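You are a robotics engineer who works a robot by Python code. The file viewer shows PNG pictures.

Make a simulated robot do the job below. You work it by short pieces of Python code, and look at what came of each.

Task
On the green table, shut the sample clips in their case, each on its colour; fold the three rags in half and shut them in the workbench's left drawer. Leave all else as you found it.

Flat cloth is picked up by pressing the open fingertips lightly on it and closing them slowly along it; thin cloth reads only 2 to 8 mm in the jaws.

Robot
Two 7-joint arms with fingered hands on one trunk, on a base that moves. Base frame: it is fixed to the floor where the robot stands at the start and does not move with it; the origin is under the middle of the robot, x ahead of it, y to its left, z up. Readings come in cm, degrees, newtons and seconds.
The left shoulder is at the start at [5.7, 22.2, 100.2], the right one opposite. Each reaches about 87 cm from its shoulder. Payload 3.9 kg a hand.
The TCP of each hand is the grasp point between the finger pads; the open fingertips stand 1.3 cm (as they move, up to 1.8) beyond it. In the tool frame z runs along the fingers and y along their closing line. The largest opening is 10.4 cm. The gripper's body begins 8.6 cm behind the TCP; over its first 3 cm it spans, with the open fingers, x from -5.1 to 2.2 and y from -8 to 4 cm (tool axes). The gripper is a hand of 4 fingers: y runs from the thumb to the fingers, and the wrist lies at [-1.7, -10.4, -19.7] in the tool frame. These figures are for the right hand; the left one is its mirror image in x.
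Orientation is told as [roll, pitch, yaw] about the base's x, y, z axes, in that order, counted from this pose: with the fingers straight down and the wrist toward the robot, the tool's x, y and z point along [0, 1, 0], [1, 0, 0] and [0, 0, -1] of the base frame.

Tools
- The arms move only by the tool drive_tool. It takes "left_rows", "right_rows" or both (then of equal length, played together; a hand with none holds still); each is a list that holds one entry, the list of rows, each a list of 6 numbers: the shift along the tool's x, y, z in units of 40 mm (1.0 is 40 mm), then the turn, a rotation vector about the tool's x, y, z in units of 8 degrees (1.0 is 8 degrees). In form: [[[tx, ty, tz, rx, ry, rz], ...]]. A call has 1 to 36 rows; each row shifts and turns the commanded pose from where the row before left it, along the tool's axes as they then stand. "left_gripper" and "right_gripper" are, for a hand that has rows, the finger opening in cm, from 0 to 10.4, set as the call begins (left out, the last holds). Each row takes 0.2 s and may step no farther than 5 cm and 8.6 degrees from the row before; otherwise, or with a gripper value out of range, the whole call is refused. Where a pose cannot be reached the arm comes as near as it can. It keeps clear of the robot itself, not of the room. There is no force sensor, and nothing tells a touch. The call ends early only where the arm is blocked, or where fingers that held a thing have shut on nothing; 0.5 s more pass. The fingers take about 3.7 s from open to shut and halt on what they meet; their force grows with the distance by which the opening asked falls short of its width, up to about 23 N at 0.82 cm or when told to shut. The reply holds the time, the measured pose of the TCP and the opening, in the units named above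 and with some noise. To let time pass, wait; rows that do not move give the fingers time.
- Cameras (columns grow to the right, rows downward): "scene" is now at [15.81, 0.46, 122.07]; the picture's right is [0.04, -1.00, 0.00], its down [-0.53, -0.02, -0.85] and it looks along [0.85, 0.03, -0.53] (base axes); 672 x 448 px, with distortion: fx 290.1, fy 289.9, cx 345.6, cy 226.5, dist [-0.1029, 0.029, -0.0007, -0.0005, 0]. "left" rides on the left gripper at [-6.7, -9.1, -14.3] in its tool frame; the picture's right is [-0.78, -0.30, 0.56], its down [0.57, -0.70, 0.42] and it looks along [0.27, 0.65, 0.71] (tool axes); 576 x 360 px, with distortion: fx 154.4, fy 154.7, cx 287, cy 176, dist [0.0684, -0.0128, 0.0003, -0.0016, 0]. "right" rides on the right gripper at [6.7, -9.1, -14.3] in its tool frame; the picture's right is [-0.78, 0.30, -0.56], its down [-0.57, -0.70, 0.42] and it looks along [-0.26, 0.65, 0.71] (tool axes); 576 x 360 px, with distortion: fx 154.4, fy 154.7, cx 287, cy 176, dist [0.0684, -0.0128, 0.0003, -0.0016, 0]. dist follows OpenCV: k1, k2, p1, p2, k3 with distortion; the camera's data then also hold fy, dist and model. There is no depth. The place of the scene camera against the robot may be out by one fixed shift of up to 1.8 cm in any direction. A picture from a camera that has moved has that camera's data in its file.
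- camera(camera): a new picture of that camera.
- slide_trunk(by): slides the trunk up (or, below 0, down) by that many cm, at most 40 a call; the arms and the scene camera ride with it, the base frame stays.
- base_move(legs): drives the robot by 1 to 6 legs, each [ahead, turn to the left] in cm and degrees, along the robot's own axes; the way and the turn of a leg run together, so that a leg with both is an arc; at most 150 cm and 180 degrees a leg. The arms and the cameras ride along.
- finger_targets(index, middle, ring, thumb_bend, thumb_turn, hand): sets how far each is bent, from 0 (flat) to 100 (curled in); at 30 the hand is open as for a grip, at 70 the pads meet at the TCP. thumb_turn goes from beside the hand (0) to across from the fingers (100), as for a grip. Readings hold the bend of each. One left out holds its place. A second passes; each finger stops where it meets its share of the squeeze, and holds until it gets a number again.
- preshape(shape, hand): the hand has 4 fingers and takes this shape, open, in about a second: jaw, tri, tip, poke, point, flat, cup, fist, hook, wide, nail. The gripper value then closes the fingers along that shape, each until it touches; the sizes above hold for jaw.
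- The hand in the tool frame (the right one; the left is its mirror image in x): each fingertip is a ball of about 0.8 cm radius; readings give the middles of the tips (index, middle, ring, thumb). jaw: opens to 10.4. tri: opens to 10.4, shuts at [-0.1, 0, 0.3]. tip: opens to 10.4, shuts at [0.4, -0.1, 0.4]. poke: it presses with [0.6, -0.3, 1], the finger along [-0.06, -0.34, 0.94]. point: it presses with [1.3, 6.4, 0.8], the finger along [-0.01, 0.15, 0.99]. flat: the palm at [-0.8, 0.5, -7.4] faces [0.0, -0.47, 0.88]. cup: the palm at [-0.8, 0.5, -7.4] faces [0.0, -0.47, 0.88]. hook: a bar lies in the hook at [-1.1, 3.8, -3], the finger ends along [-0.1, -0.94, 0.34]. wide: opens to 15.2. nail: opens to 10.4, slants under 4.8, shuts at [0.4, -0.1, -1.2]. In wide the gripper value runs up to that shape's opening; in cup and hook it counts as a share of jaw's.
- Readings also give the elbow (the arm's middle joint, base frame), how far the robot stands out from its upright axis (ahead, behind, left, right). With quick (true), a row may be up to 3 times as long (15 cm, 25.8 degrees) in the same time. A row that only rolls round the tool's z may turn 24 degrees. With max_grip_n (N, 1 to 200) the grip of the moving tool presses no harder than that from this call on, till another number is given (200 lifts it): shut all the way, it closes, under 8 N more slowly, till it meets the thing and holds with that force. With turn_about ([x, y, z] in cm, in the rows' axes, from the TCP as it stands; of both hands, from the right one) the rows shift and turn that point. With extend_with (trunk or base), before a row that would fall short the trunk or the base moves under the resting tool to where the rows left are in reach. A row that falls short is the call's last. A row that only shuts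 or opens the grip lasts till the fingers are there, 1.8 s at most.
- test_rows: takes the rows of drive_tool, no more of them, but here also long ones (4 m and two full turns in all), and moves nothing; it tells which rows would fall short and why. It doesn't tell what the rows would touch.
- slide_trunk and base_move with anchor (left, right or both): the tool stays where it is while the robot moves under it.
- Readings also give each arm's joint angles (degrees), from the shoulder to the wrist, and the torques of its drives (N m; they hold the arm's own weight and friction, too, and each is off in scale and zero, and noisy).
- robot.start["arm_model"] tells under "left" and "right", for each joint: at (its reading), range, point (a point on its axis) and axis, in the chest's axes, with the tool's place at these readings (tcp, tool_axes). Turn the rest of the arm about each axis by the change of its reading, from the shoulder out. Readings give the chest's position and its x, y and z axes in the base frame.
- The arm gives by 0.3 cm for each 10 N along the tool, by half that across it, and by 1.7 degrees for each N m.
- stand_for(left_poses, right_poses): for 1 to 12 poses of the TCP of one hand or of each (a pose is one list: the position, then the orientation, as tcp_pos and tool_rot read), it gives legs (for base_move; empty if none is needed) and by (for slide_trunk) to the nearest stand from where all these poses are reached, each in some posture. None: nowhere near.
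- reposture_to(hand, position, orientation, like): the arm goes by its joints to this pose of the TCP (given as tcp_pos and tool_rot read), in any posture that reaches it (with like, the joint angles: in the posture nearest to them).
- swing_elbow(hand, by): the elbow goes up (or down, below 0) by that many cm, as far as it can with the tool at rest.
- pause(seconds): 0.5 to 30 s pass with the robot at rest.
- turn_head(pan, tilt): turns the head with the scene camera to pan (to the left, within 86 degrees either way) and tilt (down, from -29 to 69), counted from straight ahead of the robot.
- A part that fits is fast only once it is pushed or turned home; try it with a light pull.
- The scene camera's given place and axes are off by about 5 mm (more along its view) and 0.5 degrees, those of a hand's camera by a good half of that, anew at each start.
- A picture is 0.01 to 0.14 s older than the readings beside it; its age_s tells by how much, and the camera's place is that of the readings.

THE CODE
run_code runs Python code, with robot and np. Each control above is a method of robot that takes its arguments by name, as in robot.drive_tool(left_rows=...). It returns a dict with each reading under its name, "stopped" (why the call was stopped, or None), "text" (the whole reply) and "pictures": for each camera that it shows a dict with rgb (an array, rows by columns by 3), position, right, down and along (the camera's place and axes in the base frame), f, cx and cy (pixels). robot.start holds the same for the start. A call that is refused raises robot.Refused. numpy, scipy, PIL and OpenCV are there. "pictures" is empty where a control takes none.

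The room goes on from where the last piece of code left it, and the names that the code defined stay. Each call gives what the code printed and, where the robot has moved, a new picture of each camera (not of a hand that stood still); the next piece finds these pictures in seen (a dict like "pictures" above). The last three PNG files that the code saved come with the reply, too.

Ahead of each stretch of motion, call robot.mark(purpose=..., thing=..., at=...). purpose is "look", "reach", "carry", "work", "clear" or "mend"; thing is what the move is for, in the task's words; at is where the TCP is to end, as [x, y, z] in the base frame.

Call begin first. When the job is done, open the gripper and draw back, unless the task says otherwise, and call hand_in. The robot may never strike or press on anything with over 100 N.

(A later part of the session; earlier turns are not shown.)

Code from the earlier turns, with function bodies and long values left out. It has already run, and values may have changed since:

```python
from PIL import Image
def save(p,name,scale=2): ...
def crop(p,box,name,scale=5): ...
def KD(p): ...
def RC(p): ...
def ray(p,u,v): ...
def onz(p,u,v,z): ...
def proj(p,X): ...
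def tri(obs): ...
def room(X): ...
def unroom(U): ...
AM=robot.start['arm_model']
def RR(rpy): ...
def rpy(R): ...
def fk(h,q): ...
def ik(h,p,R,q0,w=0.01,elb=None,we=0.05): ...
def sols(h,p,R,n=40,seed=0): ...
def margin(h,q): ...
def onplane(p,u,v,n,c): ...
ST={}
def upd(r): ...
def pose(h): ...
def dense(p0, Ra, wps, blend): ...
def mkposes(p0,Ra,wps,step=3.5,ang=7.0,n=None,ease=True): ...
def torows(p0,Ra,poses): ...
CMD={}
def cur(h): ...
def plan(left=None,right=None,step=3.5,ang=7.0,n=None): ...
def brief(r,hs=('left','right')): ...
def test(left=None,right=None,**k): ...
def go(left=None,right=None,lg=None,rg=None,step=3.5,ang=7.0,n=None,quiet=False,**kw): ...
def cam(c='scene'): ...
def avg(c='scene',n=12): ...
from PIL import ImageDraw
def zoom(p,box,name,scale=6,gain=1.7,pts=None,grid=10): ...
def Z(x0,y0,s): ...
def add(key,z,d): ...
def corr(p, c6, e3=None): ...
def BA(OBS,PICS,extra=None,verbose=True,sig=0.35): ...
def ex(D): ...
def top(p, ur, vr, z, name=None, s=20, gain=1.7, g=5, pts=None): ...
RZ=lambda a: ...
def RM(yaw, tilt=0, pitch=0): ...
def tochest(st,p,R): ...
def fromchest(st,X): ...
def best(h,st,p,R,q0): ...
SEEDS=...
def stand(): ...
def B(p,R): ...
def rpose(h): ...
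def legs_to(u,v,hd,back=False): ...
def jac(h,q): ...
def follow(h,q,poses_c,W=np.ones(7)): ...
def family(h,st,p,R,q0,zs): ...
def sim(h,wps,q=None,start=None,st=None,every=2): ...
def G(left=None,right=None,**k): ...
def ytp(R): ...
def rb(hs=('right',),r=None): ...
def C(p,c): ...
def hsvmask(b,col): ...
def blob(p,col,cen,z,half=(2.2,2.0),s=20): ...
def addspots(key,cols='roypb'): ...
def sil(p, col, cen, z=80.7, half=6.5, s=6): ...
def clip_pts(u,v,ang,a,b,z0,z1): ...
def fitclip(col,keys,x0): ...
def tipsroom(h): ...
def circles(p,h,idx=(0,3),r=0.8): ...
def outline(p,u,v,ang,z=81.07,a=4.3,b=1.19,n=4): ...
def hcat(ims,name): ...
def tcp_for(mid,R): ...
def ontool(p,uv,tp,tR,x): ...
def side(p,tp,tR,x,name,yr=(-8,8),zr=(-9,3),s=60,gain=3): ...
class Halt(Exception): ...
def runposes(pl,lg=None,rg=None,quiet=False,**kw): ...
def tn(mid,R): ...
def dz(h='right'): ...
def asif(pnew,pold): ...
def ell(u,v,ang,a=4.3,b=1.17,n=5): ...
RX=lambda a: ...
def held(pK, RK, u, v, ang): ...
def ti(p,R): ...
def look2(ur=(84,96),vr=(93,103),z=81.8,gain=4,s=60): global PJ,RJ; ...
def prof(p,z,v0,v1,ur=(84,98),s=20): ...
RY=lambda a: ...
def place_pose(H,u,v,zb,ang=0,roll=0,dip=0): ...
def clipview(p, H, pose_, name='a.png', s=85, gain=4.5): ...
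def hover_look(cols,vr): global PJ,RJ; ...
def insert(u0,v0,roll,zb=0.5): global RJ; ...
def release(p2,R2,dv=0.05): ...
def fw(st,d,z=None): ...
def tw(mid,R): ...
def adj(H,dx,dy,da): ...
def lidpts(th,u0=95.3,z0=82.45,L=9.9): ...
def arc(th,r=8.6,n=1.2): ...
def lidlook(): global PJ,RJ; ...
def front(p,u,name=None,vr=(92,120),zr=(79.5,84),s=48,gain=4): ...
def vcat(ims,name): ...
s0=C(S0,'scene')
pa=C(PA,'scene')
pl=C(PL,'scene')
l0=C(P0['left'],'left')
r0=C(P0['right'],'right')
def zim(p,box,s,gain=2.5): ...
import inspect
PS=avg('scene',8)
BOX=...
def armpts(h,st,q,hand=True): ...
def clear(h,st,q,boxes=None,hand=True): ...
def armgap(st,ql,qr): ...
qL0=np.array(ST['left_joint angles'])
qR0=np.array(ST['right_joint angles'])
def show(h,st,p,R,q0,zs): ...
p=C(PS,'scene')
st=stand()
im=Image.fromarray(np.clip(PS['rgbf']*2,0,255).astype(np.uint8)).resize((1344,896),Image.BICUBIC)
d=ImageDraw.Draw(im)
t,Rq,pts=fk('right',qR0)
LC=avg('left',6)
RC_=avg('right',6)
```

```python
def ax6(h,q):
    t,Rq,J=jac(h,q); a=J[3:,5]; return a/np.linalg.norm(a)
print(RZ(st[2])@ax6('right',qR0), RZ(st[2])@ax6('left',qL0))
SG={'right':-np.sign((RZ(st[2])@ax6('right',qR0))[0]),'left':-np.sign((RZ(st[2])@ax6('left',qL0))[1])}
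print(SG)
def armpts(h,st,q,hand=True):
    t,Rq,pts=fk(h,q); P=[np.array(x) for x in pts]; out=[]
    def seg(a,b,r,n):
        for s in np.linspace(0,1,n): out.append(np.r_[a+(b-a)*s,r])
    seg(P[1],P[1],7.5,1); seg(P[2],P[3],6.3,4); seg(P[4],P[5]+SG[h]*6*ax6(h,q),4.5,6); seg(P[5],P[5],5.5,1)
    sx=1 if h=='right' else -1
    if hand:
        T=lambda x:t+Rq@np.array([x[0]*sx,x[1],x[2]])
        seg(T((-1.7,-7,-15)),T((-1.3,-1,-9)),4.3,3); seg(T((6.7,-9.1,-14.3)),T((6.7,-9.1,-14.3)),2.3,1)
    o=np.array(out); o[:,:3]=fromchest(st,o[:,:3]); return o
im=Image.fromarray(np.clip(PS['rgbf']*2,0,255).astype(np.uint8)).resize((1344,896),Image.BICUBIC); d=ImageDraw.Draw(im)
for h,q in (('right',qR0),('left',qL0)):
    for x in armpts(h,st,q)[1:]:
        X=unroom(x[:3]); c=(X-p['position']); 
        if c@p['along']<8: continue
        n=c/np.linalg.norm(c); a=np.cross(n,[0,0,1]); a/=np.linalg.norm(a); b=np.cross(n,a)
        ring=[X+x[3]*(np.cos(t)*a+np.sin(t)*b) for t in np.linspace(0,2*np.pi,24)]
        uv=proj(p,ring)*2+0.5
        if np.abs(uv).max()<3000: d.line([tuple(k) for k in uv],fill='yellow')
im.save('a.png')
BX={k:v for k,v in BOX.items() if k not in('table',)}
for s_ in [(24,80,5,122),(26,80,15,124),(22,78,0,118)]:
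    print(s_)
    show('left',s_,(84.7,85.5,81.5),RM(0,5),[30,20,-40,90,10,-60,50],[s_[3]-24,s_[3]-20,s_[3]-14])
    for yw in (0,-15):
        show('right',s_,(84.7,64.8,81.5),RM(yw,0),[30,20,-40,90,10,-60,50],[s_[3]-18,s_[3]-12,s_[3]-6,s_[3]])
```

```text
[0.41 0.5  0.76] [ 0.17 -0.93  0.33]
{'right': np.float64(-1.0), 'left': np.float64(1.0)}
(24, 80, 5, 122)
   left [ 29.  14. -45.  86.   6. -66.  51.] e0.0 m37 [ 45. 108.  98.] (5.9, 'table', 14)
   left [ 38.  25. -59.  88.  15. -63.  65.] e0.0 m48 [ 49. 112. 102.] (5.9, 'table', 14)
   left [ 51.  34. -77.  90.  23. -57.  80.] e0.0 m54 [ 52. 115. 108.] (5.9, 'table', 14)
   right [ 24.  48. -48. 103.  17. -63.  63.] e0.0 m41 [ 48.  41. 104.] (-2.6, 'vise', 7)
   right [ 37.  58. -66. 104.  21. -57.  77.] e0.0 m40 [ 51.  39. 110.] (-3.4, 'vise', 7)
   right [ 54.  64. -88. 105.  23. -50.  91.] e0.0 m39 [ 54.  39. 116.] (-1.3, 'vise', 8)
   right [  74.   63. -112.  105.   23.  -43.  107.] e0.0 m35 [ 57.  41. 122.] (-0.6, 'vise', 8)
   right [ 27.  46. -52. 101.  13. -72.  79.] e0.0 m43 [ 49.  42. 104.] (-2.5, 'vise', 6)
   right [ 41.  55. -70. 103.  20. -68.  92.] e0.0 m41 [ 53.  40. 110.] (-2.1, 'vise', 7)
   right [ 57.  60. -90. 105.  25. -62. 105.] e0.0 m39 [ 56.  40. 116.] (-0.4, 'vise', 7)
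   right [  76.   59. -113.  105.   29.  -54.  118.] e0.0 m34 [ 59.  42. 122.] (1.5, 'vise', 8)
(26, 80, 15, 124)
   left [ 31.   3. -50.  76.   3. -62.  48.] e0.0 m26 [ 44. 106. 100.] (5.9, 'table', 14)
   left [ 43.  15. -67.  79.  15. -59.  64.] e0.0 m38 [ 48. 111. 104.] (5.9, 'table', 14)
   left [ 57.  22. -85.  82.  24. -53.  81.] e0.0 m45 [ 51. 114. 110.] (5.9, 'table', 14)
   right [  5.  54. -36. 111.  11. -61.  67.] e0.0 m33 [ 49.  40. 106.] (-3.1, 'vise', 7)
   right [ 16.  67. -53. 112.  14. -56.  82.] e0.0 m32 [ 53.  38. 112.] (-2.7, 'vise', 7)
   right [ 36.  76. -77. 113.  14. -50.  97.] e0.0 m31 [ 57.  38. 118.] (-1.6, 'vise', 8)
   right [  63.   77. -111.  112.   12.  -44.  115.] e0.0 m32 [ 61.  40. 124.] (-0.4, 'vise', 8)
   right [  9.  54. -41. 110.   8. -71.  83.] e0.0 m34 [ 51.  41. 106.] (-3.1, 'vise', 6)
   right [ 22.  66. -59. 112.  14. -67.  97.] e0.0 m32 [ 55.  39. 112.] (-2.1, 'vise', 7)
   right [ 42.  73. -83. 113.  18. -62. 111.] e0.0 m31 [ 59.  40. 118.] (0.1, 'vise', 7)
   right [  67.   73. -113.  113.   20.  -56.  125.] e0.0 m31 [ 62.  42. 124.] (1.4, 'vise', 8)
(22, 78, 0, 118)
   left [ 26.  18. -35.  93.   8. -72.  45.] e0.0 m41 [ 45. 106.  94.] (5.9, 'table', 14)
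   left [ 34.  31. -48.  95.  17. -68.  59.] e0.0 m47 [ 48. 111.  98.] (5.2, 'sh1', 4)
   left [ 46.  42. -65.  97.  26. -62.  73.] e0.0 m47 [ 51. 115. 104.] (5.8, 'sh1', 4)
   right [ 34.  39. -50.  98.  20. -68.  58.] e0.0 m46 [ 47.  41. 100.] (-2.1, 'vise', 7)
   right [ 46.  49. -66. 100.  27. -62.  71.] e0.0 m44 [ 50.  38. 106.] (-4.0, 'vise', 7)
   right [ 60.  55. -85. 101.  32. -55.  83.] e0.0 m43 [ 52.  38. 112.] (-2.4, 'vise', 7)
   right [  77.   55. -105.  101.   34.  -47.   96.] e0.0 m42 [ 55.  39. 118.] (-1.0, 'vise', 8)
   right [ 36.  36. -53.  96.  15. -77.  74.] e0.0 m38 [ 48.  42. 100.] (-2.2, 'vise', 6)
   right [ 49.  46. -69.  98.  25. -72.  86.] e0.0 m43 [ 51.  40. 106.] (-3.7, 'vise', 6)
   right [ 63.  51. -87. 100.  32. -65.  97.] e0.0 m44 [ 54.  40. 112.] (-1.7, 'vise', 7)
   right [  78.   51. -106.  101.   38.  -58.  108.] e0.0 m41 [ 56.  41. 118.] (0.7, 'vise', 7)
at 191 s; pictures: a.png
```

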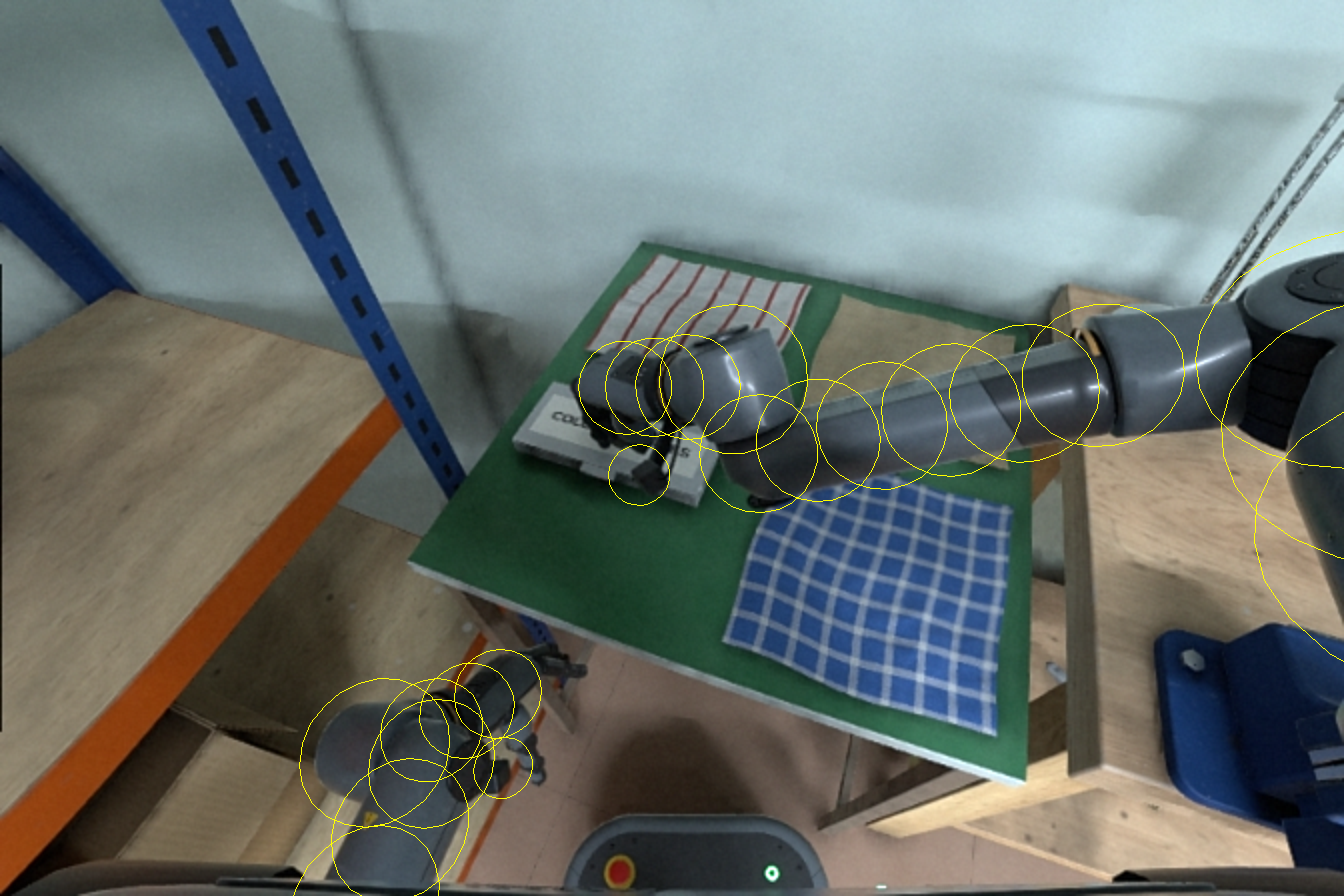

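```python
def drawbox(p,bs,name,gain=2,sc=2):
    im=Image.fromarray(np.clip(p.get('rgbf',p['rgb']).astype(float)*gain,0,255).astype(np.uint8)); im=im.resize((im.width*sc,im.height*sc),Image.BICUBIC); d=ImageDraw.Draw(im)
    import itertools
    for b in bs:
        for ax in range(3):
            o=[a for a in range(3) if a!=ax]
            for i,j in itertools.product((0,1),(0,1)):
                X=np.zeros((8,3)); X[:,ax]=np.linspace(*b[ax],8); X[:,o[0]]=b[o[0]][i]; X[:,o[1]]=b[o[1]][j]
                Xb=np.array([unroom(x) for x in X]); c=(Xb-p['position'])@RC(p).T
                ok=(c[:,2]>3)&((c[:,0]**2+c[:,1]**2)/c[:,2]**2<4)
                if ok.sum()>1: d.line([tuple(k) for k in proj(p,Xb[ok])*sc+0.5],fill='yellow')
    im.save(name); return im
drawbox(pl if isinstance(pl,dict) and 'rgb' in pl else pa,[((64.6,74),(36,53),(88.3,101))],'a.png')
drawbox(pa,[((64.6,74),(36,53),(88.3,101))],'b.png')
BOX['vise']=((64,83),(36,53),(88,101)); BOX['vbar']=((60.5,64),(37,54),(89,95))
for s_ in [(22,80,0,116),(22,80,5,114),(24,80,5,120)]:
    print(s_)
    show('left',s_,(84.7,85.5,81.5),RM(0,5),[30,20,-40,90,10,-60,50],[s_[3]-27,s_[3]-24,s_[3]-20])
    for yw in (0,-10):
        show('right',s_,(84.7,64.8,81.5),RM(yw,0),[30,20,-40,90,10,-60,50],[s_[3]-22,s_[3]-25,s_[3]-27,s_[3]-29])
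```

```text
(22, 80, 0, 116)
   left [ 23.  -3. -20.  90.  -8. -76.  29.] e0.0 m20 [43. 99. 90.] (5.9, 'table', 14)
   left [ 28.  14. -34.  93.   6. -75.  45.] e0.0 m37 [ 45. 106.  92.] (5.9, 'table', 14)
   left [ 35.  28. -47.  95.  17. -72.  59.] e0.0 m43 [ 48. 112.  96.] (4.2, 'sh1', 4)
   right [ 26.  29. -34.  99.  15. -74.  43.] e0.0 m41 [45. 46. 94.] (-1.2, 'vbar', 6)
   right [ 22.  16. -23.  97.   5. -77.  31.] e0.0 m38 [43. 52. 91.] (1.6, 'bench', 14)
   right [ 20.   0. -11.  94.  -6. -77.  17.] e0.0 m23 [42. 59. 90.] (1.6, 'bench', 14)
   right [ 20.   0. -11.  94.  -6. -77.  17.] e0.0 m23 [42. 59. 90.] (1.6, 'bench', 14)
   right [ 27.  28. -36.  98.   9. -79.  54.] e0.0 m36 [45. 47. 94.] (-0.8, 'vbar', 6)
   right [ 23.  15. -25.  95.  -1. -80.  42.] e0.0 m35 [43. 52. 91.] (1.8, 'bench', 14)
   right [ 20.  -1. -13.  93. -13. -79.  29.] e0.0 m22 [42. 60. 90.] (1.8, 'bench', 14)
   right [ 20.  -1. -13.  93. -13. -79.  29.] e0.0 m22 [42. 60. 90.] (1.8, 'bench', 14)
(22, 80, 5, 114)
   left [ 28.  -6. -22.  86.  -7. -77.  29.] e0.0 m17 [43. 99. 90.] (5.9, 'table', 14)
   left [ 30.   1. -29.  88.   0. -77.  36.] e0.0 m24 [ 44. 102.  90.] (5.9, 'table', 14)
   left [ 39.  20. -47.  92.  17. -74.  54.] e0.0 m41 [ 48. 110.  94.] (5.7, 'sh1', 4)
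   right [ 21.  33. -28. 105.  16. -78.  43.] e0.0 m37 [45. 46. 92.] (-1.8, 'vbar', 6)
   right [ 18.  21. -19. 103.   7. -81.  33.] e0.0 m34 [44. 51. 89.] (0.9, 'vbar', 6)
   right [ 18.   2.  -6. 101.  -6. -82.  16.] e0.0 m25 [43. 60. 87.] (1.6, 'bench', 14)
   right [ 17.   2.  -6. 101.  -6. -82.  16.] e0.0 m25 [43. 60. 87.] (1.6, 'bench', 14)
   right [ 23.  32. -30. 104.  10. -82.  54.] e0.0 m33 [46. 46. 92.] (-1.4, 'vbar', 6)
   right [ 19.  20. -21. 102.   1. -84.  43.] e0.0 m31 [44. 52. 89.] (1.8, 'vbar', 6)
   right [ 18.   1.  -8.  99. -13. -83.  27.] e0.0 m24 [43. 60. 87.] (1.8, 'bench', 14)
   right [ 18.   1.  -8.  99. -13. -83.  27.] e0.0 m24 [43. 60. 87.] (1.8, 'bench', 14)
(24, 80, 5, 120)
   left [ 21.  -5. -26.  85.  -9. -70.  31.] e0.0 m18 [42. 99. 94.] (5.9, 'table', 14)
   left [ 29.  13. -43.  88.   6. -69.  49.] e0.0 m36 [ 45. 108.  96.] (5.9, 'table', 14)
   left [ 38.  25. -56.  91.  16. -66.  63.] e0.0 m48 [ 49. 112. 100.] (5.0, 'sh1', 4)
   right [ 17.  37. -35. 104.  13. -69.  50.] e0.0 m40 [45. 44. 98.] (-1.1, 'vbar', 6)
   right [ 13.  27. -26. 102.   7. -72.  40.] e0.0 m42 [44. 48. 95.] (-0.1, 'vbar', 6)
   right [ 11.  16. -19. 101.   1. -73.  30.] e0.0 m39 [42. 53. 93.] (1.6, 'bench', 14)
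   right [ 10.   1.  -9.  99.  -8. -73.  17.] e0.0 m24 [41. 59. 92.] (1.6, 'bench', 14)
   right [ 19.  37. -38. 103.   8. -75.  62.] e0.0 m40 [46. 44. 98.] (-1.4, 'vbar', 6)
   right [ 15.  26. -29. 101.   2. -76.  52.] e0.0 m39 [44. 48. 95.] (0.4, 'vbar', 6)
   right [ 12.  15. -21.  99.  -6. -76.  42.] e0.0 m38 [43. 53. 93.] (1.8, 'bench', 14)
   right [ 11.   1. -11.  98. -15. -75.  29.] e0.0 m24 [41. 60. 92.] (1.8, 'bench', 14)
at 191 s; pictures: a.png, b.png
```

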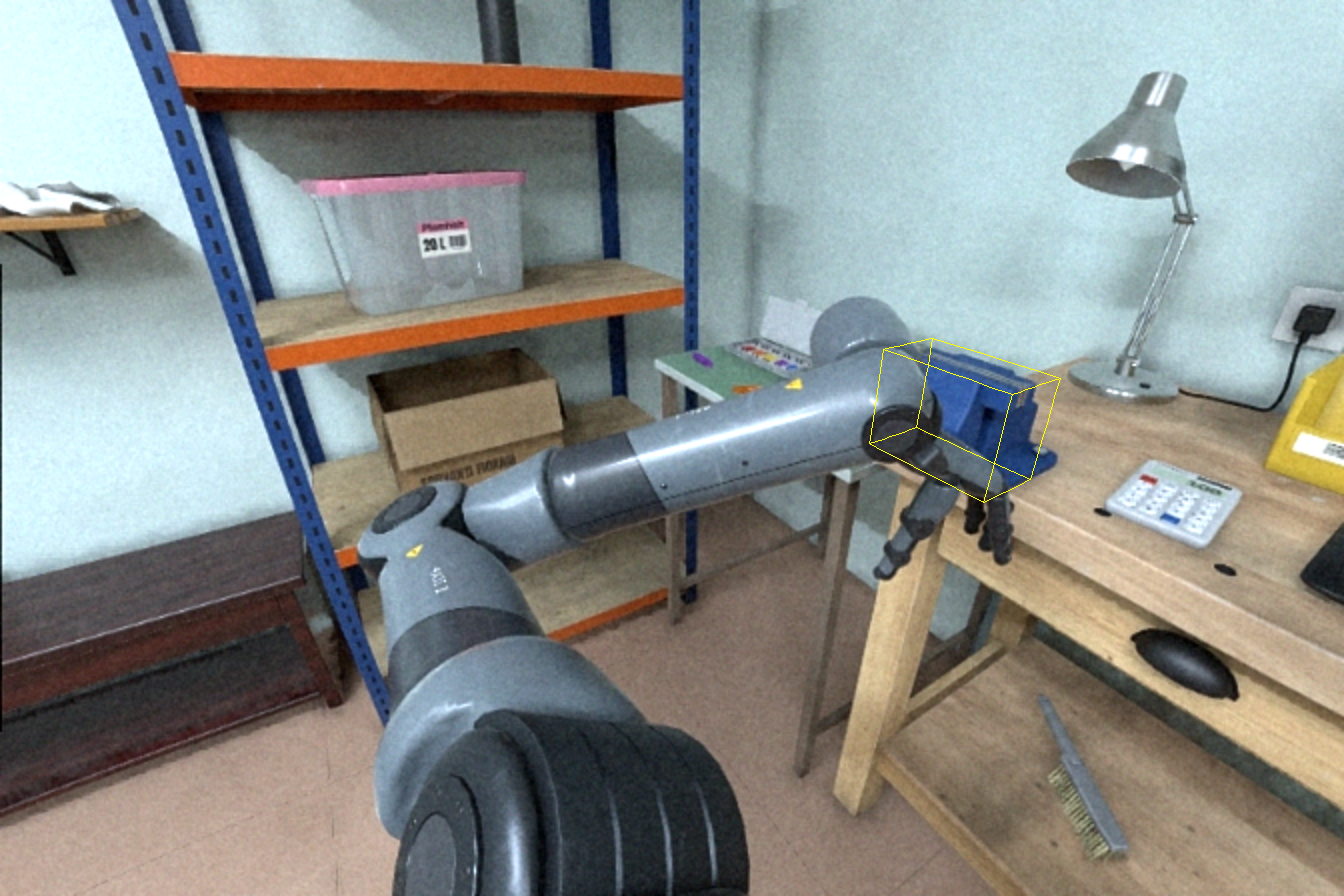

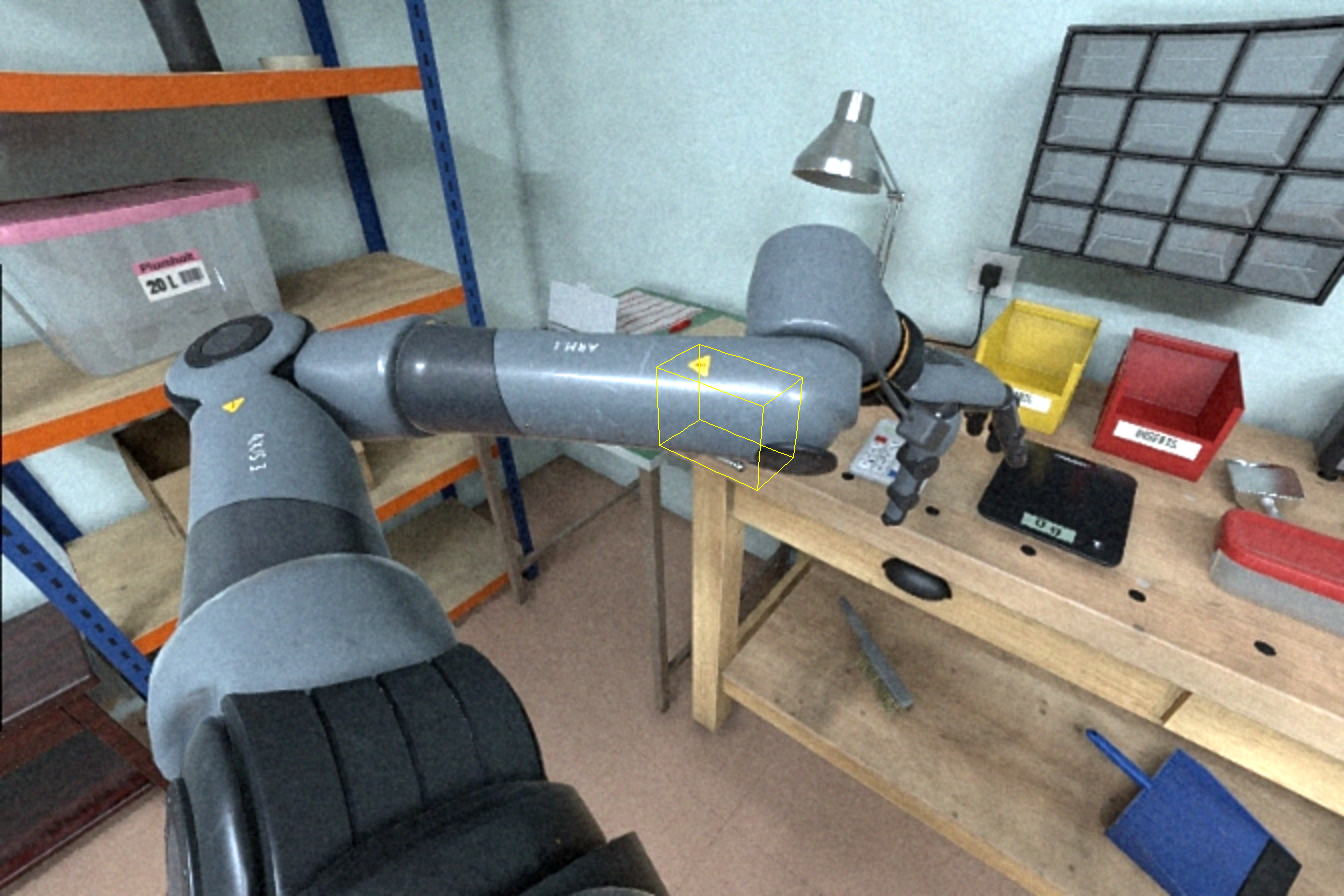

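```python
def simc(h,wps,q,start,st,every=3,boxes=None,quiet=False):
    ps=mkposes(*start,wps,step=3.5,ang=7); o=follow(h,q,[tochest(st,*x) for x in ps]); worst=(99,);mm=999;em=0
    for i,(x,(qq,e)) in enumerate(zip(ps,o)):
        c=clear(h,st,qq,boxes); worst=min(worst,c+(i,),key=lambda z:z[0]); mm=min(mm,margin(h,qq)); em=max(em,e)
        if not quiet and (i%every==every-1 or i==len(ps)-1 or e>0.3):
            P=fromchest(st,np.array(fk(h,qq)[2])); print(x[0].round(0),qq.round(0),'e%.1f m%.0f'%(e,margin(h,qq)),'elb',P[3].round(0),'wr',P[5].round(0),c)
    if not quiet: print('rows',len(ps),'worst',worst,'margin %.0f'%mm)
    return o[-1][0],ps[-1],worst,mm,em,[x[0] for x in o]
def arc(st,L,T,n=8):
    u,v,h,z=st; out=[]
    for i in range(n):
        hm=np.radians(h+T/n/2); u+=L/n*np.cos(hm); v+=L/n*np.sin(hm); h+=T/n; out.append((u,v,h,z))
    return out
def simbase(st,legs,ql,qr,boxes=None):
    for L,T in legs:
        o=arc(st,L,T); print([round(float(x),1) for x in o[-1]],'L',min((clear('left',s,ql,boxes) for s in o),key=lambda z:z[0]),'R',min((clear('right',s,qr,boxes) for s in o),key=lambda z:z[0])); st=o[-1]
    return st
def posefrom(h,st,q):
    t,Rq,_=fk(h,q); return fromchest(st,t),RZ(st[2])@Rq
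def HK(a=20,yaw=0): return RM(yaw,0,90+a)@RZ(180)
print(HK().round(2))
sb=simbase(stand(),[[-8,-20],[-11,0]],qL0,qR0)
sb=simbase(stand(),[[-6,-26],[-13.5,6]],qL0,qR0)
pr=posefrom('right',sb,qR0); print(pr[0],ytp(pr[1]))
Rmid=RM(0,0,80)@RZ(90)
print(Rmid.round(2))
for Rm in [RM(0,0,70)@RZ(90),RM(0,0,70)@RZ(-90)]:
    print('--')
    o=simc('right',[((62,72,86),RM(20,0,35)),((50,42,76),RZ(-25)@Rm),((58,16,70),HK(20))],qR0,pr,sb)
```

```text
[[-0.    0.34  0.94]
 [-1.   -0.    0.  ]
 [ 0.   -0.94  0.34]]
[33.4, 77.2, -0.1, 114.4] L (3.5, 'table', 14) R (1.4, 'vise', 6)
[22.4, 77.3, -0.1, 114.4] L (4.7, 'table', 14) R (1.4, 'vise', 6)
[35.4, 77.9, -6.1, 114.4] L (0.8, 'table', 13) R (0.4, 'vise', 7)
[21.9, 78.6, -0.1, 114.4] L (2.1, 'table', 14) R (0.5, 'vise', 6)
[74.3  88.44 85.74] [52.09  2.75 13.96]
[[ 0.17  0.    0.98]
 [ 0.   -1.    0.  ]
 [ 0.98  0.   -0.17]]
--
[68. 80. 86.] [ 55.  60. -93. 130. -16. -50.  91.] e0.0 m14 elb [ 49.  36. 108.] wr [54. 69. 99.] (4.8, 'vbar', 7)
[62. 72. 86.] [ 35.  72. -94. 139. -48. -64. 107.] e0.0 m5 elb [ 41.  31. 106.] wr [44. 64. 96.] (10.8, 'vbar', 13)
[60. 67. 84.] [ 23.  71. -94. 134. -65. -78. 128.] e0.0 m10 elb [ 37.  30. 104.] wr [39. 62. 91.] (7.9, 'vbar', 14)
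[58. 62. 83.] [ 14.  68. -93. 127. -71. -93. 146.] e0.0 m17 elb [ 34.  31. 101.] wr [36. 62. 87.] (7.7, 'vbar', 14)
[56. 57. 81.] [   6.   64.  -90.  121.  -70. -105.  163.] e0.0 m9 elb [31. 32. 99.] wr [34. 62. 83.] (9.9, 'vbar', 14)
[54. 52. 79.] [-38.  41. -43. 116. -90. -81. 170.] e5.3 m2 elb [12. 40. 96.] wr [35. 63. 82.] (12.2, 'vbar', 14)
[53. 50. 79.] [-44.  32. -36. 116. -91. -76. 170.] e2.3 m2 elb [ 9. 45. 95.] wr [36. 63. 83.] (12.1, 'vbar', 14)
[53. 49. 78.] [ -60.   19.  -13.  115. -104.  -66.  170.] e19.3 m2 elb [ 3. 51. 99.] wr [32. 55. 81.] (17.0, 'vbar', 14)
[52. 47. 78.] [-40.  27. -37. 115. -83. -85. 170.] e6.6 m2 elb [11. 47. 93.] wr [38. 64. 83.] (12.2, 'vbar', 14)
[51. 45. 77.] [-40.  27. -37. 117. -83. -88. 171.] e6.9 m1 elb [11. 47. 93.] wr [39. 64. 84.] (11.8, 'vbar', 14)
[51. 44. 77.] [-40.  27. -37. 118. -82. -92. 171.] e9.4 m1 elb [11. 47. 93.] wr [39. 64. 85.] (12.1, 'vbar', 14)
[50. 42. 76.] [-40.  27. -37. 120. -82. -96. 171.] e12.2 m1 elb [11. 47. 93.] wr [39. 65. 86.] (12.5, 'vbar', 14)
[51. 40. 76.] [-40.  26. -36. 121. -82. -94. 171.] e15.3 m1 elb [11. 47. 93.] wr [39. 64. 87.] (11.7, 'vbar', 14)
[51. 39. 75.] [-40.  26. -37. 123. -82. -94. 171.] e18.4 m1 elb [11. 47. 93.] wr [40. 64. 88.] (11.3, 'vbar', 14)
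[52. 37. 75.] [-40.  26. -37. 126. -81. -94. 172.] e21.6 m0 elb [11. 47. 93.] wr [40. 65. 89.] (11.0, 'vbar', 14)
[52. 35. 74.] [-40.  26. -37. 128. -81. -94. 172.] e24.8 m0 elb [11. 47. 93.] wr [40. 65. 91.] (10.9, 'vbar', 14)
[53. 33. 74.] [-40.  26. -38. 131. -80. -94. 172.] e28.1 m0 elb [11. 47. 93.] wr [40. 65. 92.] (10.8, 'vbar', 14)
[53. 32. 74.] [-53.  -7.   7. 117. -43. -14. 171.] e9.1 m1 elb [ 8. 62. 94.] wr [35. 44. 83.] (17.3, 'vbar', 14)
[55. 26. 72.] [-47.  14.  10. 108.  -5.  -8. 171.] e0.0 m1 elb [ 8. 51. 94.] wr [35. 34. 80.] (19.2, 'vbar', 13)
[56. 21. 71.] [-44.  40.   2.  96.  33.  11. 171.] e0.0 m1 elb [11. 40. 98.] wr [35. 26. 77.] (20.1, 'bench', 14)
[58. 16. 70.] [-21.  76. -46.  86.  83.  48. 171.] e3.3 m1 elb [ 24.  29. 106.] wr [36. 21. 74.] (19.4, 'bench', 14)
rows 39 worst (2.2, 'vise', 6, 0) margin 0
--
[68. 80. 86.] [ 55.  60. -93. 130. -16. -50.  91.] e0.0 m14 elb [ 49.  36. 108.] wr [54. 69. 99.] (4.8, 'vbar', 7)
[62. 72. 86.] [ 35.  72. -94. 139. -48. -64. 107.] e0.0 m5 elb [ 41.  31. 106.] wr [44. 64. 96.] (10.8, 'vbar', 13)
[59. 64. 83.] [  32.   86. -101.  140.  -63.  -61.  101.] e0.0 m4 elb [ 36.  28. 111.] wr [40. 57. 94.] (7.0, 'vbar', 14)
[55. 56. 81.] [  28.   96. -106.  135.  -79.  -62.   97.] e0.0 m9 elb [ 33.  27. 115.] wr [36. 51. 91.] (7.5, 'vbar', 14)
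[52. 47. 78.] [  24.   99. -110.  125.  -91.  -67.   90.] e0.0 m19 elb [ 31.  27. 117.] wr [32. 45. 87.] (12.3, 'vbar', 14)
[51. 40. 76.] [  22.   98. -111.  113.  -95.  -72.   81.] e0.0 m31 elb [ 31.  27. 116.] wr [30. 39. 84.] (15.8, 'vbar', 14)
[52. 35. 74.] [  22.   97. -110.  105.  -94.  -70.   67.] e0.0 m37 elb [ 32.  27. 115.] wr [31. 35. 82.] (16.1, 'vbar', 14)
[54. 30. 73.] [  22.   94. -110.   95.  -93.  -69.   54.] e0.0 m37 elb [ 32.  27. 114.] wr [32. 31. 80.] (17.2, 'vbar', 14)
[55. 25. 72.] [  21.   89. -109.   83.  -91.  -69.   42.] e0.0 m38 elb [ 33.  28. 112.] wr [34. 26. 77.] (19.7, 'vbar', 14)
[57. 19. 71.] [  20.   82. -108.   66.  -90.  -70.   32.] e0.0 m39 elb [ 34.  28. 108.] wr [35. 21. 75.] (20.0, 'bench', 14)
[58. 16. 70.] [  18.   76. -108.   52.  -89.  -71.   26.] e0.0 m39 elb [ 34.  29. 105.] wr [36. 18. 73.] (19.9, 'bench', 14)
rows 32 worst (2.2, 'vise', 6, 0) margin 4
at 191 s; pictures: none, as the robot has not moved
```

```python
st=stand()
o=simc('right',[((88,104,97),RM(55,0,22))],qR0,rpose('right'),st,every=2); q1=o[0]
sb=simbase(st,[[-8,-22],[-11.5,2]],qL0,q1)
sb=simbase(st,[[-3,0],[-6,-30],[-10.5,10]],qL0,q1)
pr=posefrom('right',sb,q1); print(pr[0],ytp(pr[1]))
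o=simc('right',[((62,74,86),RM(15,0,35)@RZ(-10)),((50,44,75),RZ(-25)@RM(0,0,70)@RZ(-90)),((58,16,69),HK(20))],q1,pr,sb)
qh=o[0]
o=simc('right',[((73,14,71),HK(20)),((73,14,74),HK(20)),((38,14,74),HK(20))],qh,o[1],sb)
```

```text
[ 88. 105.  91.] [ 78.  50. -94. 120.  16. -42.  81.] e0.0 m24 elb [ 86.  56. 115.] wr [ 82.  90. 107.] (4.8, 'lamp', 4)
[ 88. 104.  97.] [ 80.  54. -89. 126.  17. -51.  87.] e0.0 m18 elb [ 86.  55. 116.] wr [ 80.  89. 111.] (4.0, 'lamp', 4)
rows 4 worst (4.0, 'lamp', 4, 3) margin 18
[33.4, 77.4, -2.1, 114.4] L (3.0, 'table', 14) R (5.7, 'lamp', 4)
[21.9, 77.6, -0.1, 114.4] L (4.3, 'table', 14) R (6.0, 'vise', 6)
[38.4, 77.6, 19.9, 114.4] L (4.6, 'table', 14) R (4.3, 'lamp', 4)
[32.5, 77.1, -10.1, 114.4] L (2.0, 'table', 14) R (4.4, 'vise', 8)
[22.1, 78.0, -0.1, 114.4] L (3.1, 'table', 14) R (4.6, 'vise', 7)
[74.69 85.88 97.  ] [35. -0. 22.]
[68. 80. 92.] [ 65.  60. -96. 137. -13. -63.  96.] e0.0 m7 elb [ 52.  36. 111.] wr [ 53.  70. 104.] (7.1, 'vbar', 7)
[62. 74. 86.] [  50.   65. -107.  139.  -43.  -72.  104.] e0.0 m5 elb [ 47.  33. 107.] wr [44. 66. 96.] (10.3, 'vbar', 5)
[58. 65. 83.] [  48.   78. -119.  139.  -60.  -70.   95.] e0.0 m5 elb [ 42.  29. 111.] wr [40. 59. 93.] (8.5, 'vbar', 14)
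[55. 56. 79.] [  45.   88. -127.  133.  -77.  -71.   89.] e0.0 m11 elb [ 37.  28. 114.] wr [35. 52. 90.] (8.8, 'vbar', 14)
[51. 47. 76.] [  40.   91. -132.  121.  -88.  -77.   82.] e0.0 m15 elb [ 36.  27. 114.] wr [31. 45. 85.] (14.3, 'vbar', 14)
[51. 40. 74.] [  39.   91. -132.  111.  -89.  -78.   72.] e0.0 m15 elb [ 35.  27. 114.] wr [30. 39. 82.] (16.4, 'vbar', 14)
[53. 35. 73.] [  39.   90. -132.  102.  -87.  -76.   60.] e0.0 m15 elb [ 36.  27. 114.] wr [32. 35. 80.] (17.0, 'vbar', 14)
[54. 29. 72.] [  38.   86. -131.   91.  -84.  -76.   48.] e0.0 m16 elb [ 36.  27. 112.] wr [33. 30. 78.] (18.4, 'vbar', 14)
[56. 23. 71.] [  35.   81. -130.   77.  -81.  -77.   37.] e0.0 m17 elb [ 37.  28. 110.] wr [34. 25. 76.] (20.5, 'bench', 14)
[57. 18. 69.] [  30.   74. -130.   59.  -77.  -77.   29.] e0.0 m17 elb [ 37.  29. 106.] wr [36. 20. 73.] (20.5, 'bench', 14)
[58. 16. 69.] [  27.   71. -129.   51.  -75.  -77.   27.] e0.0 m18 elb [ 37.  30. 104.] wr [36. 18. 72.] (20.0, 'vbar', 4)
rows 31 worst (6.3, 'vise', 6, 0) margin 4
[67. 15. 70.] [  35.   68. -129.   43.  -77.  -67.   33.] e0.0 m18 elb [ 40.  31. 104.] wr [45. 16. 73.] (12.0, 'front', 14)
[73. 14. 74.] [  43.   70. -131.   44.  -80.  -61.   36.] e0.0 m16 elb [ 42.  31. 107.] wr [51. 16. 77.] (5.5, 'front', 14)
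[62. 14. 74.] [  38.   78. -132.   56.  -80.  -72.   29.] e0.0 m15 elb [ 38.  29. 109.] wr [40. 16. 77.] (13.9, 'bench', 14)
[52. 14. 74.] [  28.   81. -133.   61.  -78.  -84.   26.] e0.0 m14 elb [ 35.  28. 109.] wr [30. 16. 77.] (23.1, 'bench', 14)
[42. 14. 74.] [  15.   79. -134.   58.  -74.  -96.   26.] e0.0 m13 elb [ 32.  28. 107.] wr [19. 16. 77.] (26.2, 'vbar', 3)
[38. 14. 74.] [  10.   77. -134.   55.  -73. -100.   27.] e0.0 m13 elb [ 30.  28. 106.] wr [16. 16. 77.] (26.9, 'vbar', 3)
rows 16 worst (5.5, 'front', 14, 5) margin 13
at 191 s; pictures: none, as the robot has not moved
```

```python
CMD.clear()
robot.mark(purpose='clear',thing='sample clip case',at=unroom([88,104,97]).tolist())
r=G(right=[((88,104,97),RM(55,0,22))])
robot.mark(purpose='reach',thing="workbench's left drawer",at=unroom([74.7,85.9,97]).tolist())
r=upd(robot.base_move(legs=[[-8,-22],[-11.5,2]])); CMD.clear(); print(r['stopped'],stand())
r=upd(robot.turn_head(pan=-48,tilt=42))
PD=avg('scene',10)
Image.fromarray(np.clip(PD['rgbf']*2,0,255).astype(np.uint8)).resize((1344,896),Image.BICUBIC).save('a.png')
rb(('left','right'))
```

```text
right t 192.4 stop None [ 88.03 103.96  96.96] [54.8  0.  22.2] grip 0.0 q [80.0, 54.0, -90.0, 126.0, 16.0, -51.0, 88.0] elb [ 86.  55. 116.] chest z 114.52
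   tips [[0.62, 0.0, 0.26], [-1.07, -0.26, -4.6], [-3.05, -0.68, -5.43], [0.65, -0.3, -4.02]] tq [11.63, 6.27, 10.71, -0.08, -1.45, -0.19, -0.11]
None (np.float64(22.161292867835808), np.float64(77.62578114535151), np.float64(-0.13521014196499465), np.float64(114.54))
left t 196.9 stop None [51.16 93.58 64.72] [-8.2 20.  -5.3] grip 10.37 q [-43.0, 15.0, -19.0, 128.0, 21.0, -51.0, 2.0] elb [ 10. 105.  92.] chest z 114.53
   tips [[-1.25, 5.89, 0.27], [1.15, 6.02, 0.37], [3.48, 6.02, -0.02], [-0.04, -6.0, 0.14]] tq [-0.9, -0.93, 0.33, 9.62, -0.55, 0.61, 0.11]
right t 196.9 stop None [74.73 85.45 96.98] [34.8  0.  22.2] grip 0.0 q [80.0, 54.0, -90.0, 126.0, 16.0, -51.0, 87.0] elb [ 56.  40. 116.] chest z 114.53
   tips [[0.62, 0.0, 0.26], [-1.07, -0.26, -4.6], [-3.05, -0.68, -5.43], [0.65, -0.3, -4.02]] tq [11.82, 5.8, 10.22, -0.21, -1.39, -0.08, -0.13]
at 197 s; pictures: scene, right, left, a.png
```

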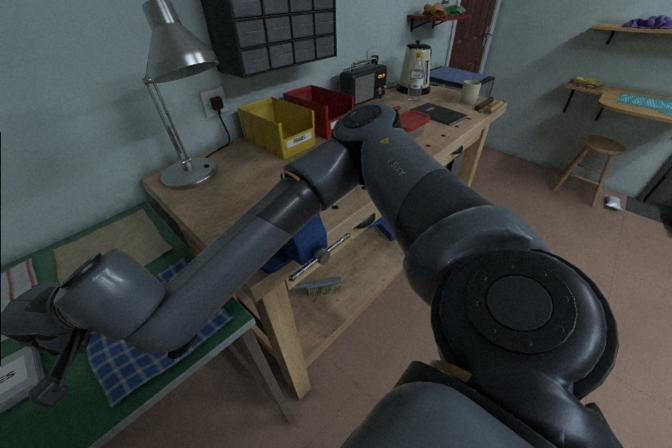

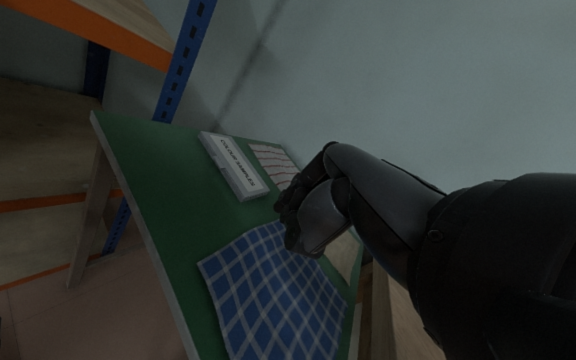

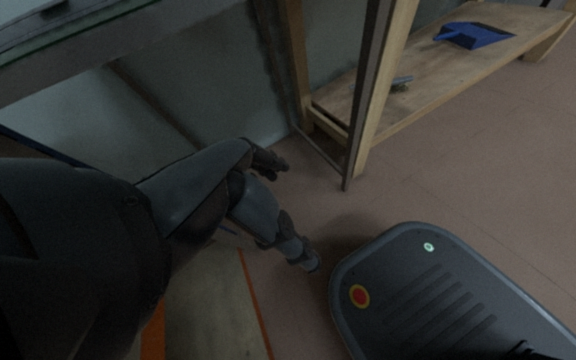

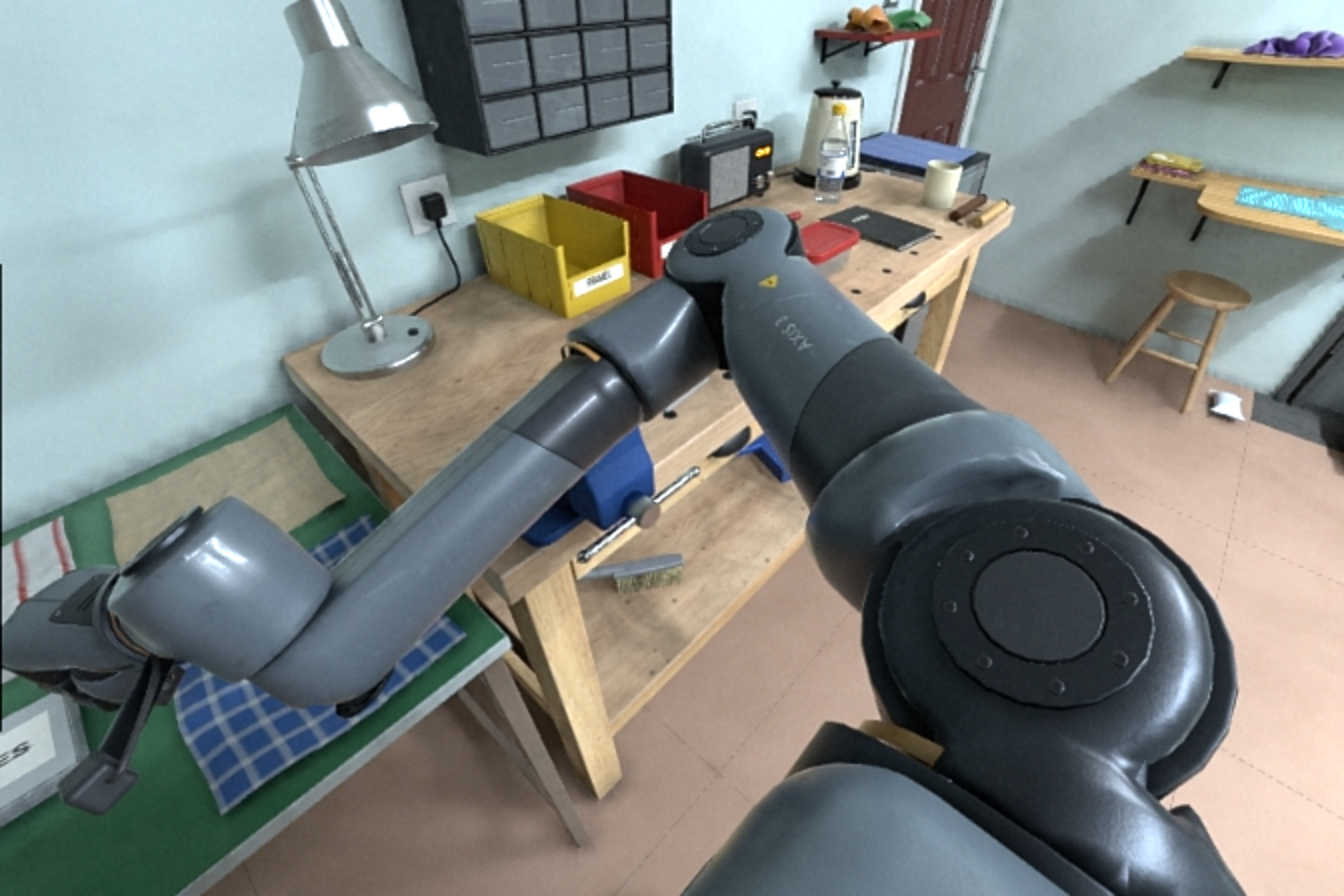

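```python
pd=C(PD,'scene'); print(room(pd['position']))
pts=proj(pd,[unroom(x) for x in [(74.7,20.3,75.8),(75.2,10.4,75.75)]])
zoom(pd,(335,195,395,245),'a.png',scale=16,gain=2.5,pts=pts)
drawbox(PD,[((64.6,74),(36,53),(88.3,101)),((68.5,132),(-85,58),(82.5,88.3)),((60.5,64),(37,54),(89,95))],'b.png')
```

```text
[ 33.63  70.7  134.14]
at 197 s; pictures: a.png, b.png
```

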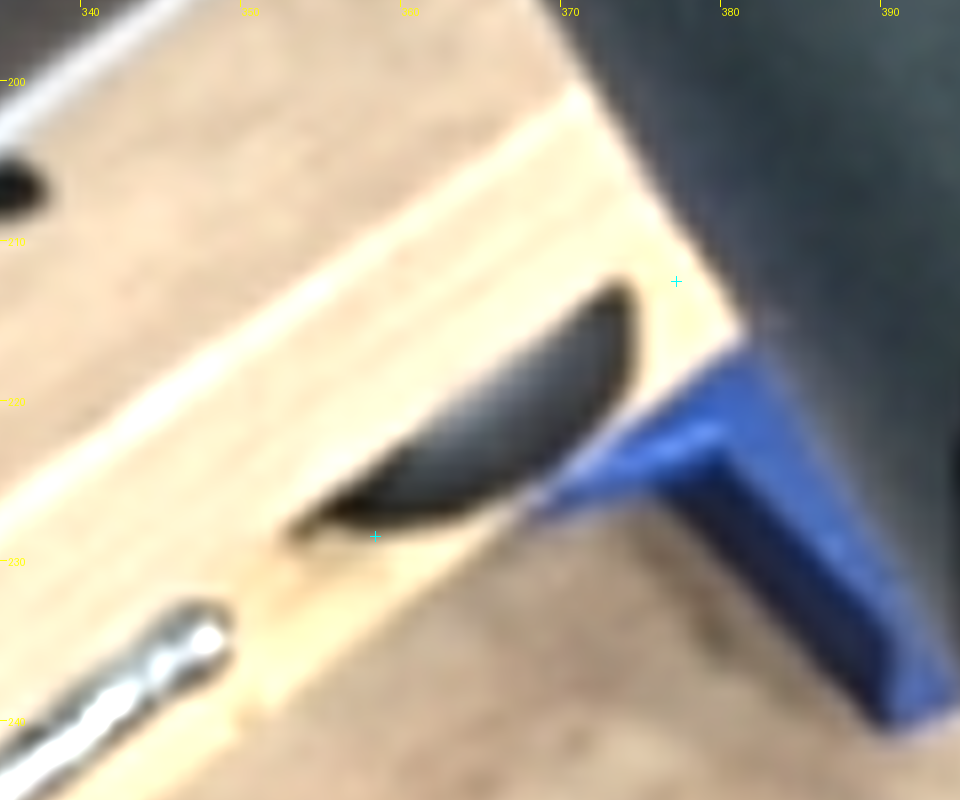

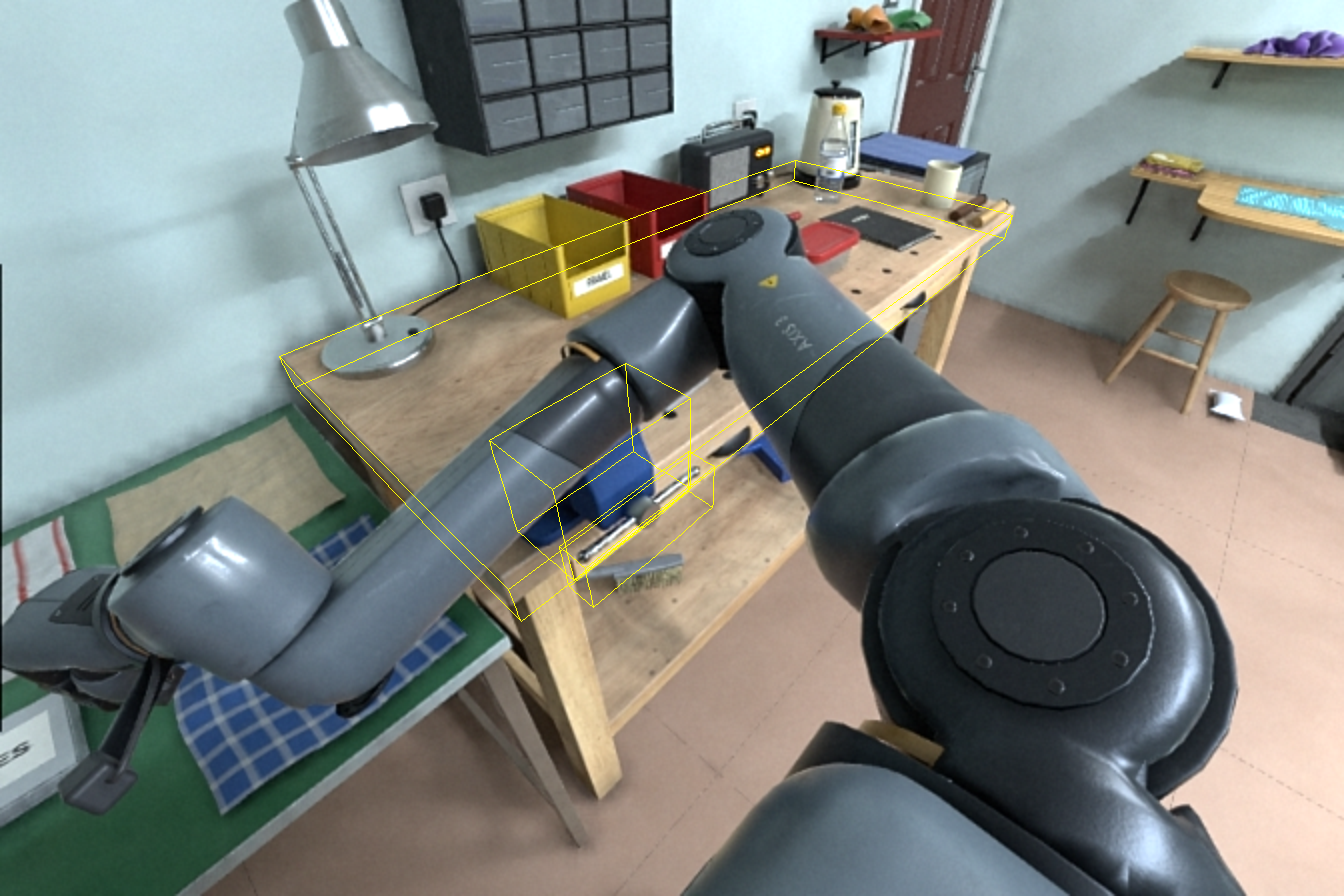

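```python
X1,e=tri([(s0,190,274),(pl,565,319.5),(l0,299.5,135),(pd,353,229)]);print(room(X1),e)
X2,e=tri([(s0,231,267.5),(pl,617.5,349.5),(l0,323,106),(r0,133,114.5),(pd,374,212)]);print(room(X2),e)
st=stand(); q=np.array(ST['right_joint angles'])
WP=[((62,74,85),RM(15,0,35)@RZ(-10)),((50,46,75),RZ(-25)@RM(0,0,70)@RZ(-90)),((53,26,70),RZ(-10)@RM(0,0,95)@RZ(-150)),((62,14,70),HK(20))]
o=simc('right',WP,q,rpose('right'),st)
r=test(right=[B(*w) for w in WP])
```

```text
[76.2  20.54 74.76] [0.48, 0.52, 0.56, 0.37]
[75.83 10.49 75.35] [0.36, 0.68, 0.44, 0.2, 0.56]
[68. 80. 91.] [ 64.  60. -97. 136. -14. -63.  97.] e0.0 m8 elb [ 52.  36. 111.] wr [ 53.  70. 103.] (6.7, 'vbar', 7)
[62. 74. 85.] [  49.   63. -107.  137.  -44.  -73.  105.] e0.0 m7 elb [ 47.  33. 106.] wr [44. 66. 95.] (9.9, 'vbar', 5)
[58. 66. 82.] [  48.   75. -119.  137.  -59.  -72.   94.] e0.0 m7 elb [ 43.  30. 110.] wr [40. 59. 93.] (9.0, 'vbar', 14)
[55. 57. 79.] [  45.   83. -128.  132.  -74.  -74.   86.] e0.0 m12 elb [ 39.  28. 112.] wr [35. 53. 89.] (9.2, 'vbar', 14)
[51. 49. 76.] [  41.   86. -133.  122.  -84.  -79.   78.] e0.0 m14 elb [ 37.  27. 113.] wr [31. 46. 85.] (14.3, 'vbar', 14)
[51. 42. 74.] [  41.   88. -135.  112.  -88.  -78.   69.] e0.0 m12 elb [ 36.  27. 113.] wr [30. 40. 82.] (16.9, 'vbar', 14)
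[52. 36. 72.] [  42.   89. -136.  103.  -89.  -74.   59.] e0.0 m11 elb [ 36.  27. 114.] wr [31. 35. 81.] (18.0, 'vbar', 14)
[52. 30. 71.] [  41.   88. -136.   93.  -89.  -72.   48.] e0.0 m11 elb [ 36.  27. 113.] wr [32. 30. 79.] (19.7, 'vbar', 14)
[55. 24. 70.] [  39.   83. -135.   79.  -86.  -72.   38.] e0.0 m12 elb [ 37.  27. 111.] wr [34. 24. 77.] (21.5, 'bench', 14)
[60. 16. 70.] [  34.   74. -131.   57.  -78.  -73.   31.] e0.0 m16 elb [ 38.  29. 107.] wr [38. 18. 74.] (17.9, 'bench', 14)
[62. 14. 70.] [  31.   70. -130.   46.  -76.  -73.   31.] e0.0 m17 elb [ 38.  30. 104.] wr [40. 16. 73.] (16.9, 'bench', 14)
rows 31 worst (6.2, 'vise', 6, 0) margin 6
31 rows: every row is in reach
right fingertips at the last pose, as now bent (base frame): [[55.8, 30.6, 70.1], [50.7, 31.0, 68.7], [49.3, 32.6, 68.8], [51.8, 29.4, 68.9]]
at 197 s; pictures: scene
```

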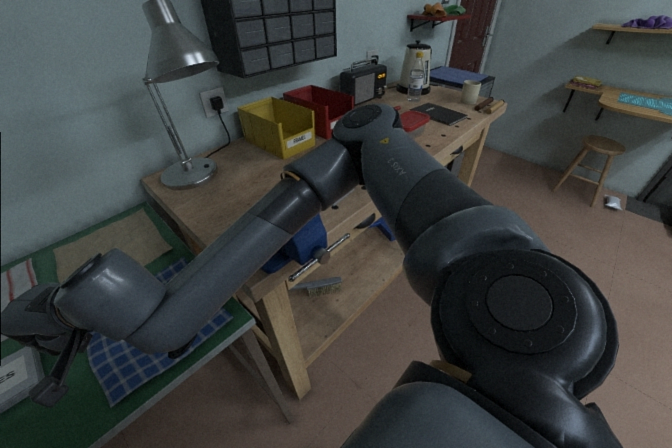

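```python
robot.mark(purpose='reach',thing="workbench's left drawer",at=unroom([63,14.4,69.5]).tolist())
r=upd(robot.preshape(shape='hook',hand='right'))
WP[-1]=((63,14.4,69.5),HK(20))
r=G(right=WP)
print(ST['right_bend']); print(tipsroom('right').round(1))
RH=avg('right',8)
Image.fromarray(np.clip(RH['rgbf']*2.5,0,255).astype(np.uint8)).resize((1440,900),Image.BICUBIC).rotate(180).save('a.png')
```

```text
right t 205.2 stop None [62.96 14.41 69.5 ] [-179.9   -0.3 -110.3] grip 4.0 q [24.0, 70.0, -114.0, 44.0, -86.0, -68.0, 30.0] elb [ 37.  29. 104.] chest z 114.67
   tips [[0.93, 3.37, -1.53], [-1.08, 3.88, -0.98], [-3.3, 3.16, -1.52], [5.01, 4.83, -4.07]] tq [3.98, 22.4, 1.52, -4.48, 0.52, -1.11, -0.3]
[59.0, 53.0, 58.0, 76.0, 13.0]
[[62.7 13.5 65.8]
 [63.4 15.5 65.5]
 [62.6 17.7 66. ]
 [60.8  9.4 63.6]]
at 205 s; pictures: scene, right, a.png
```

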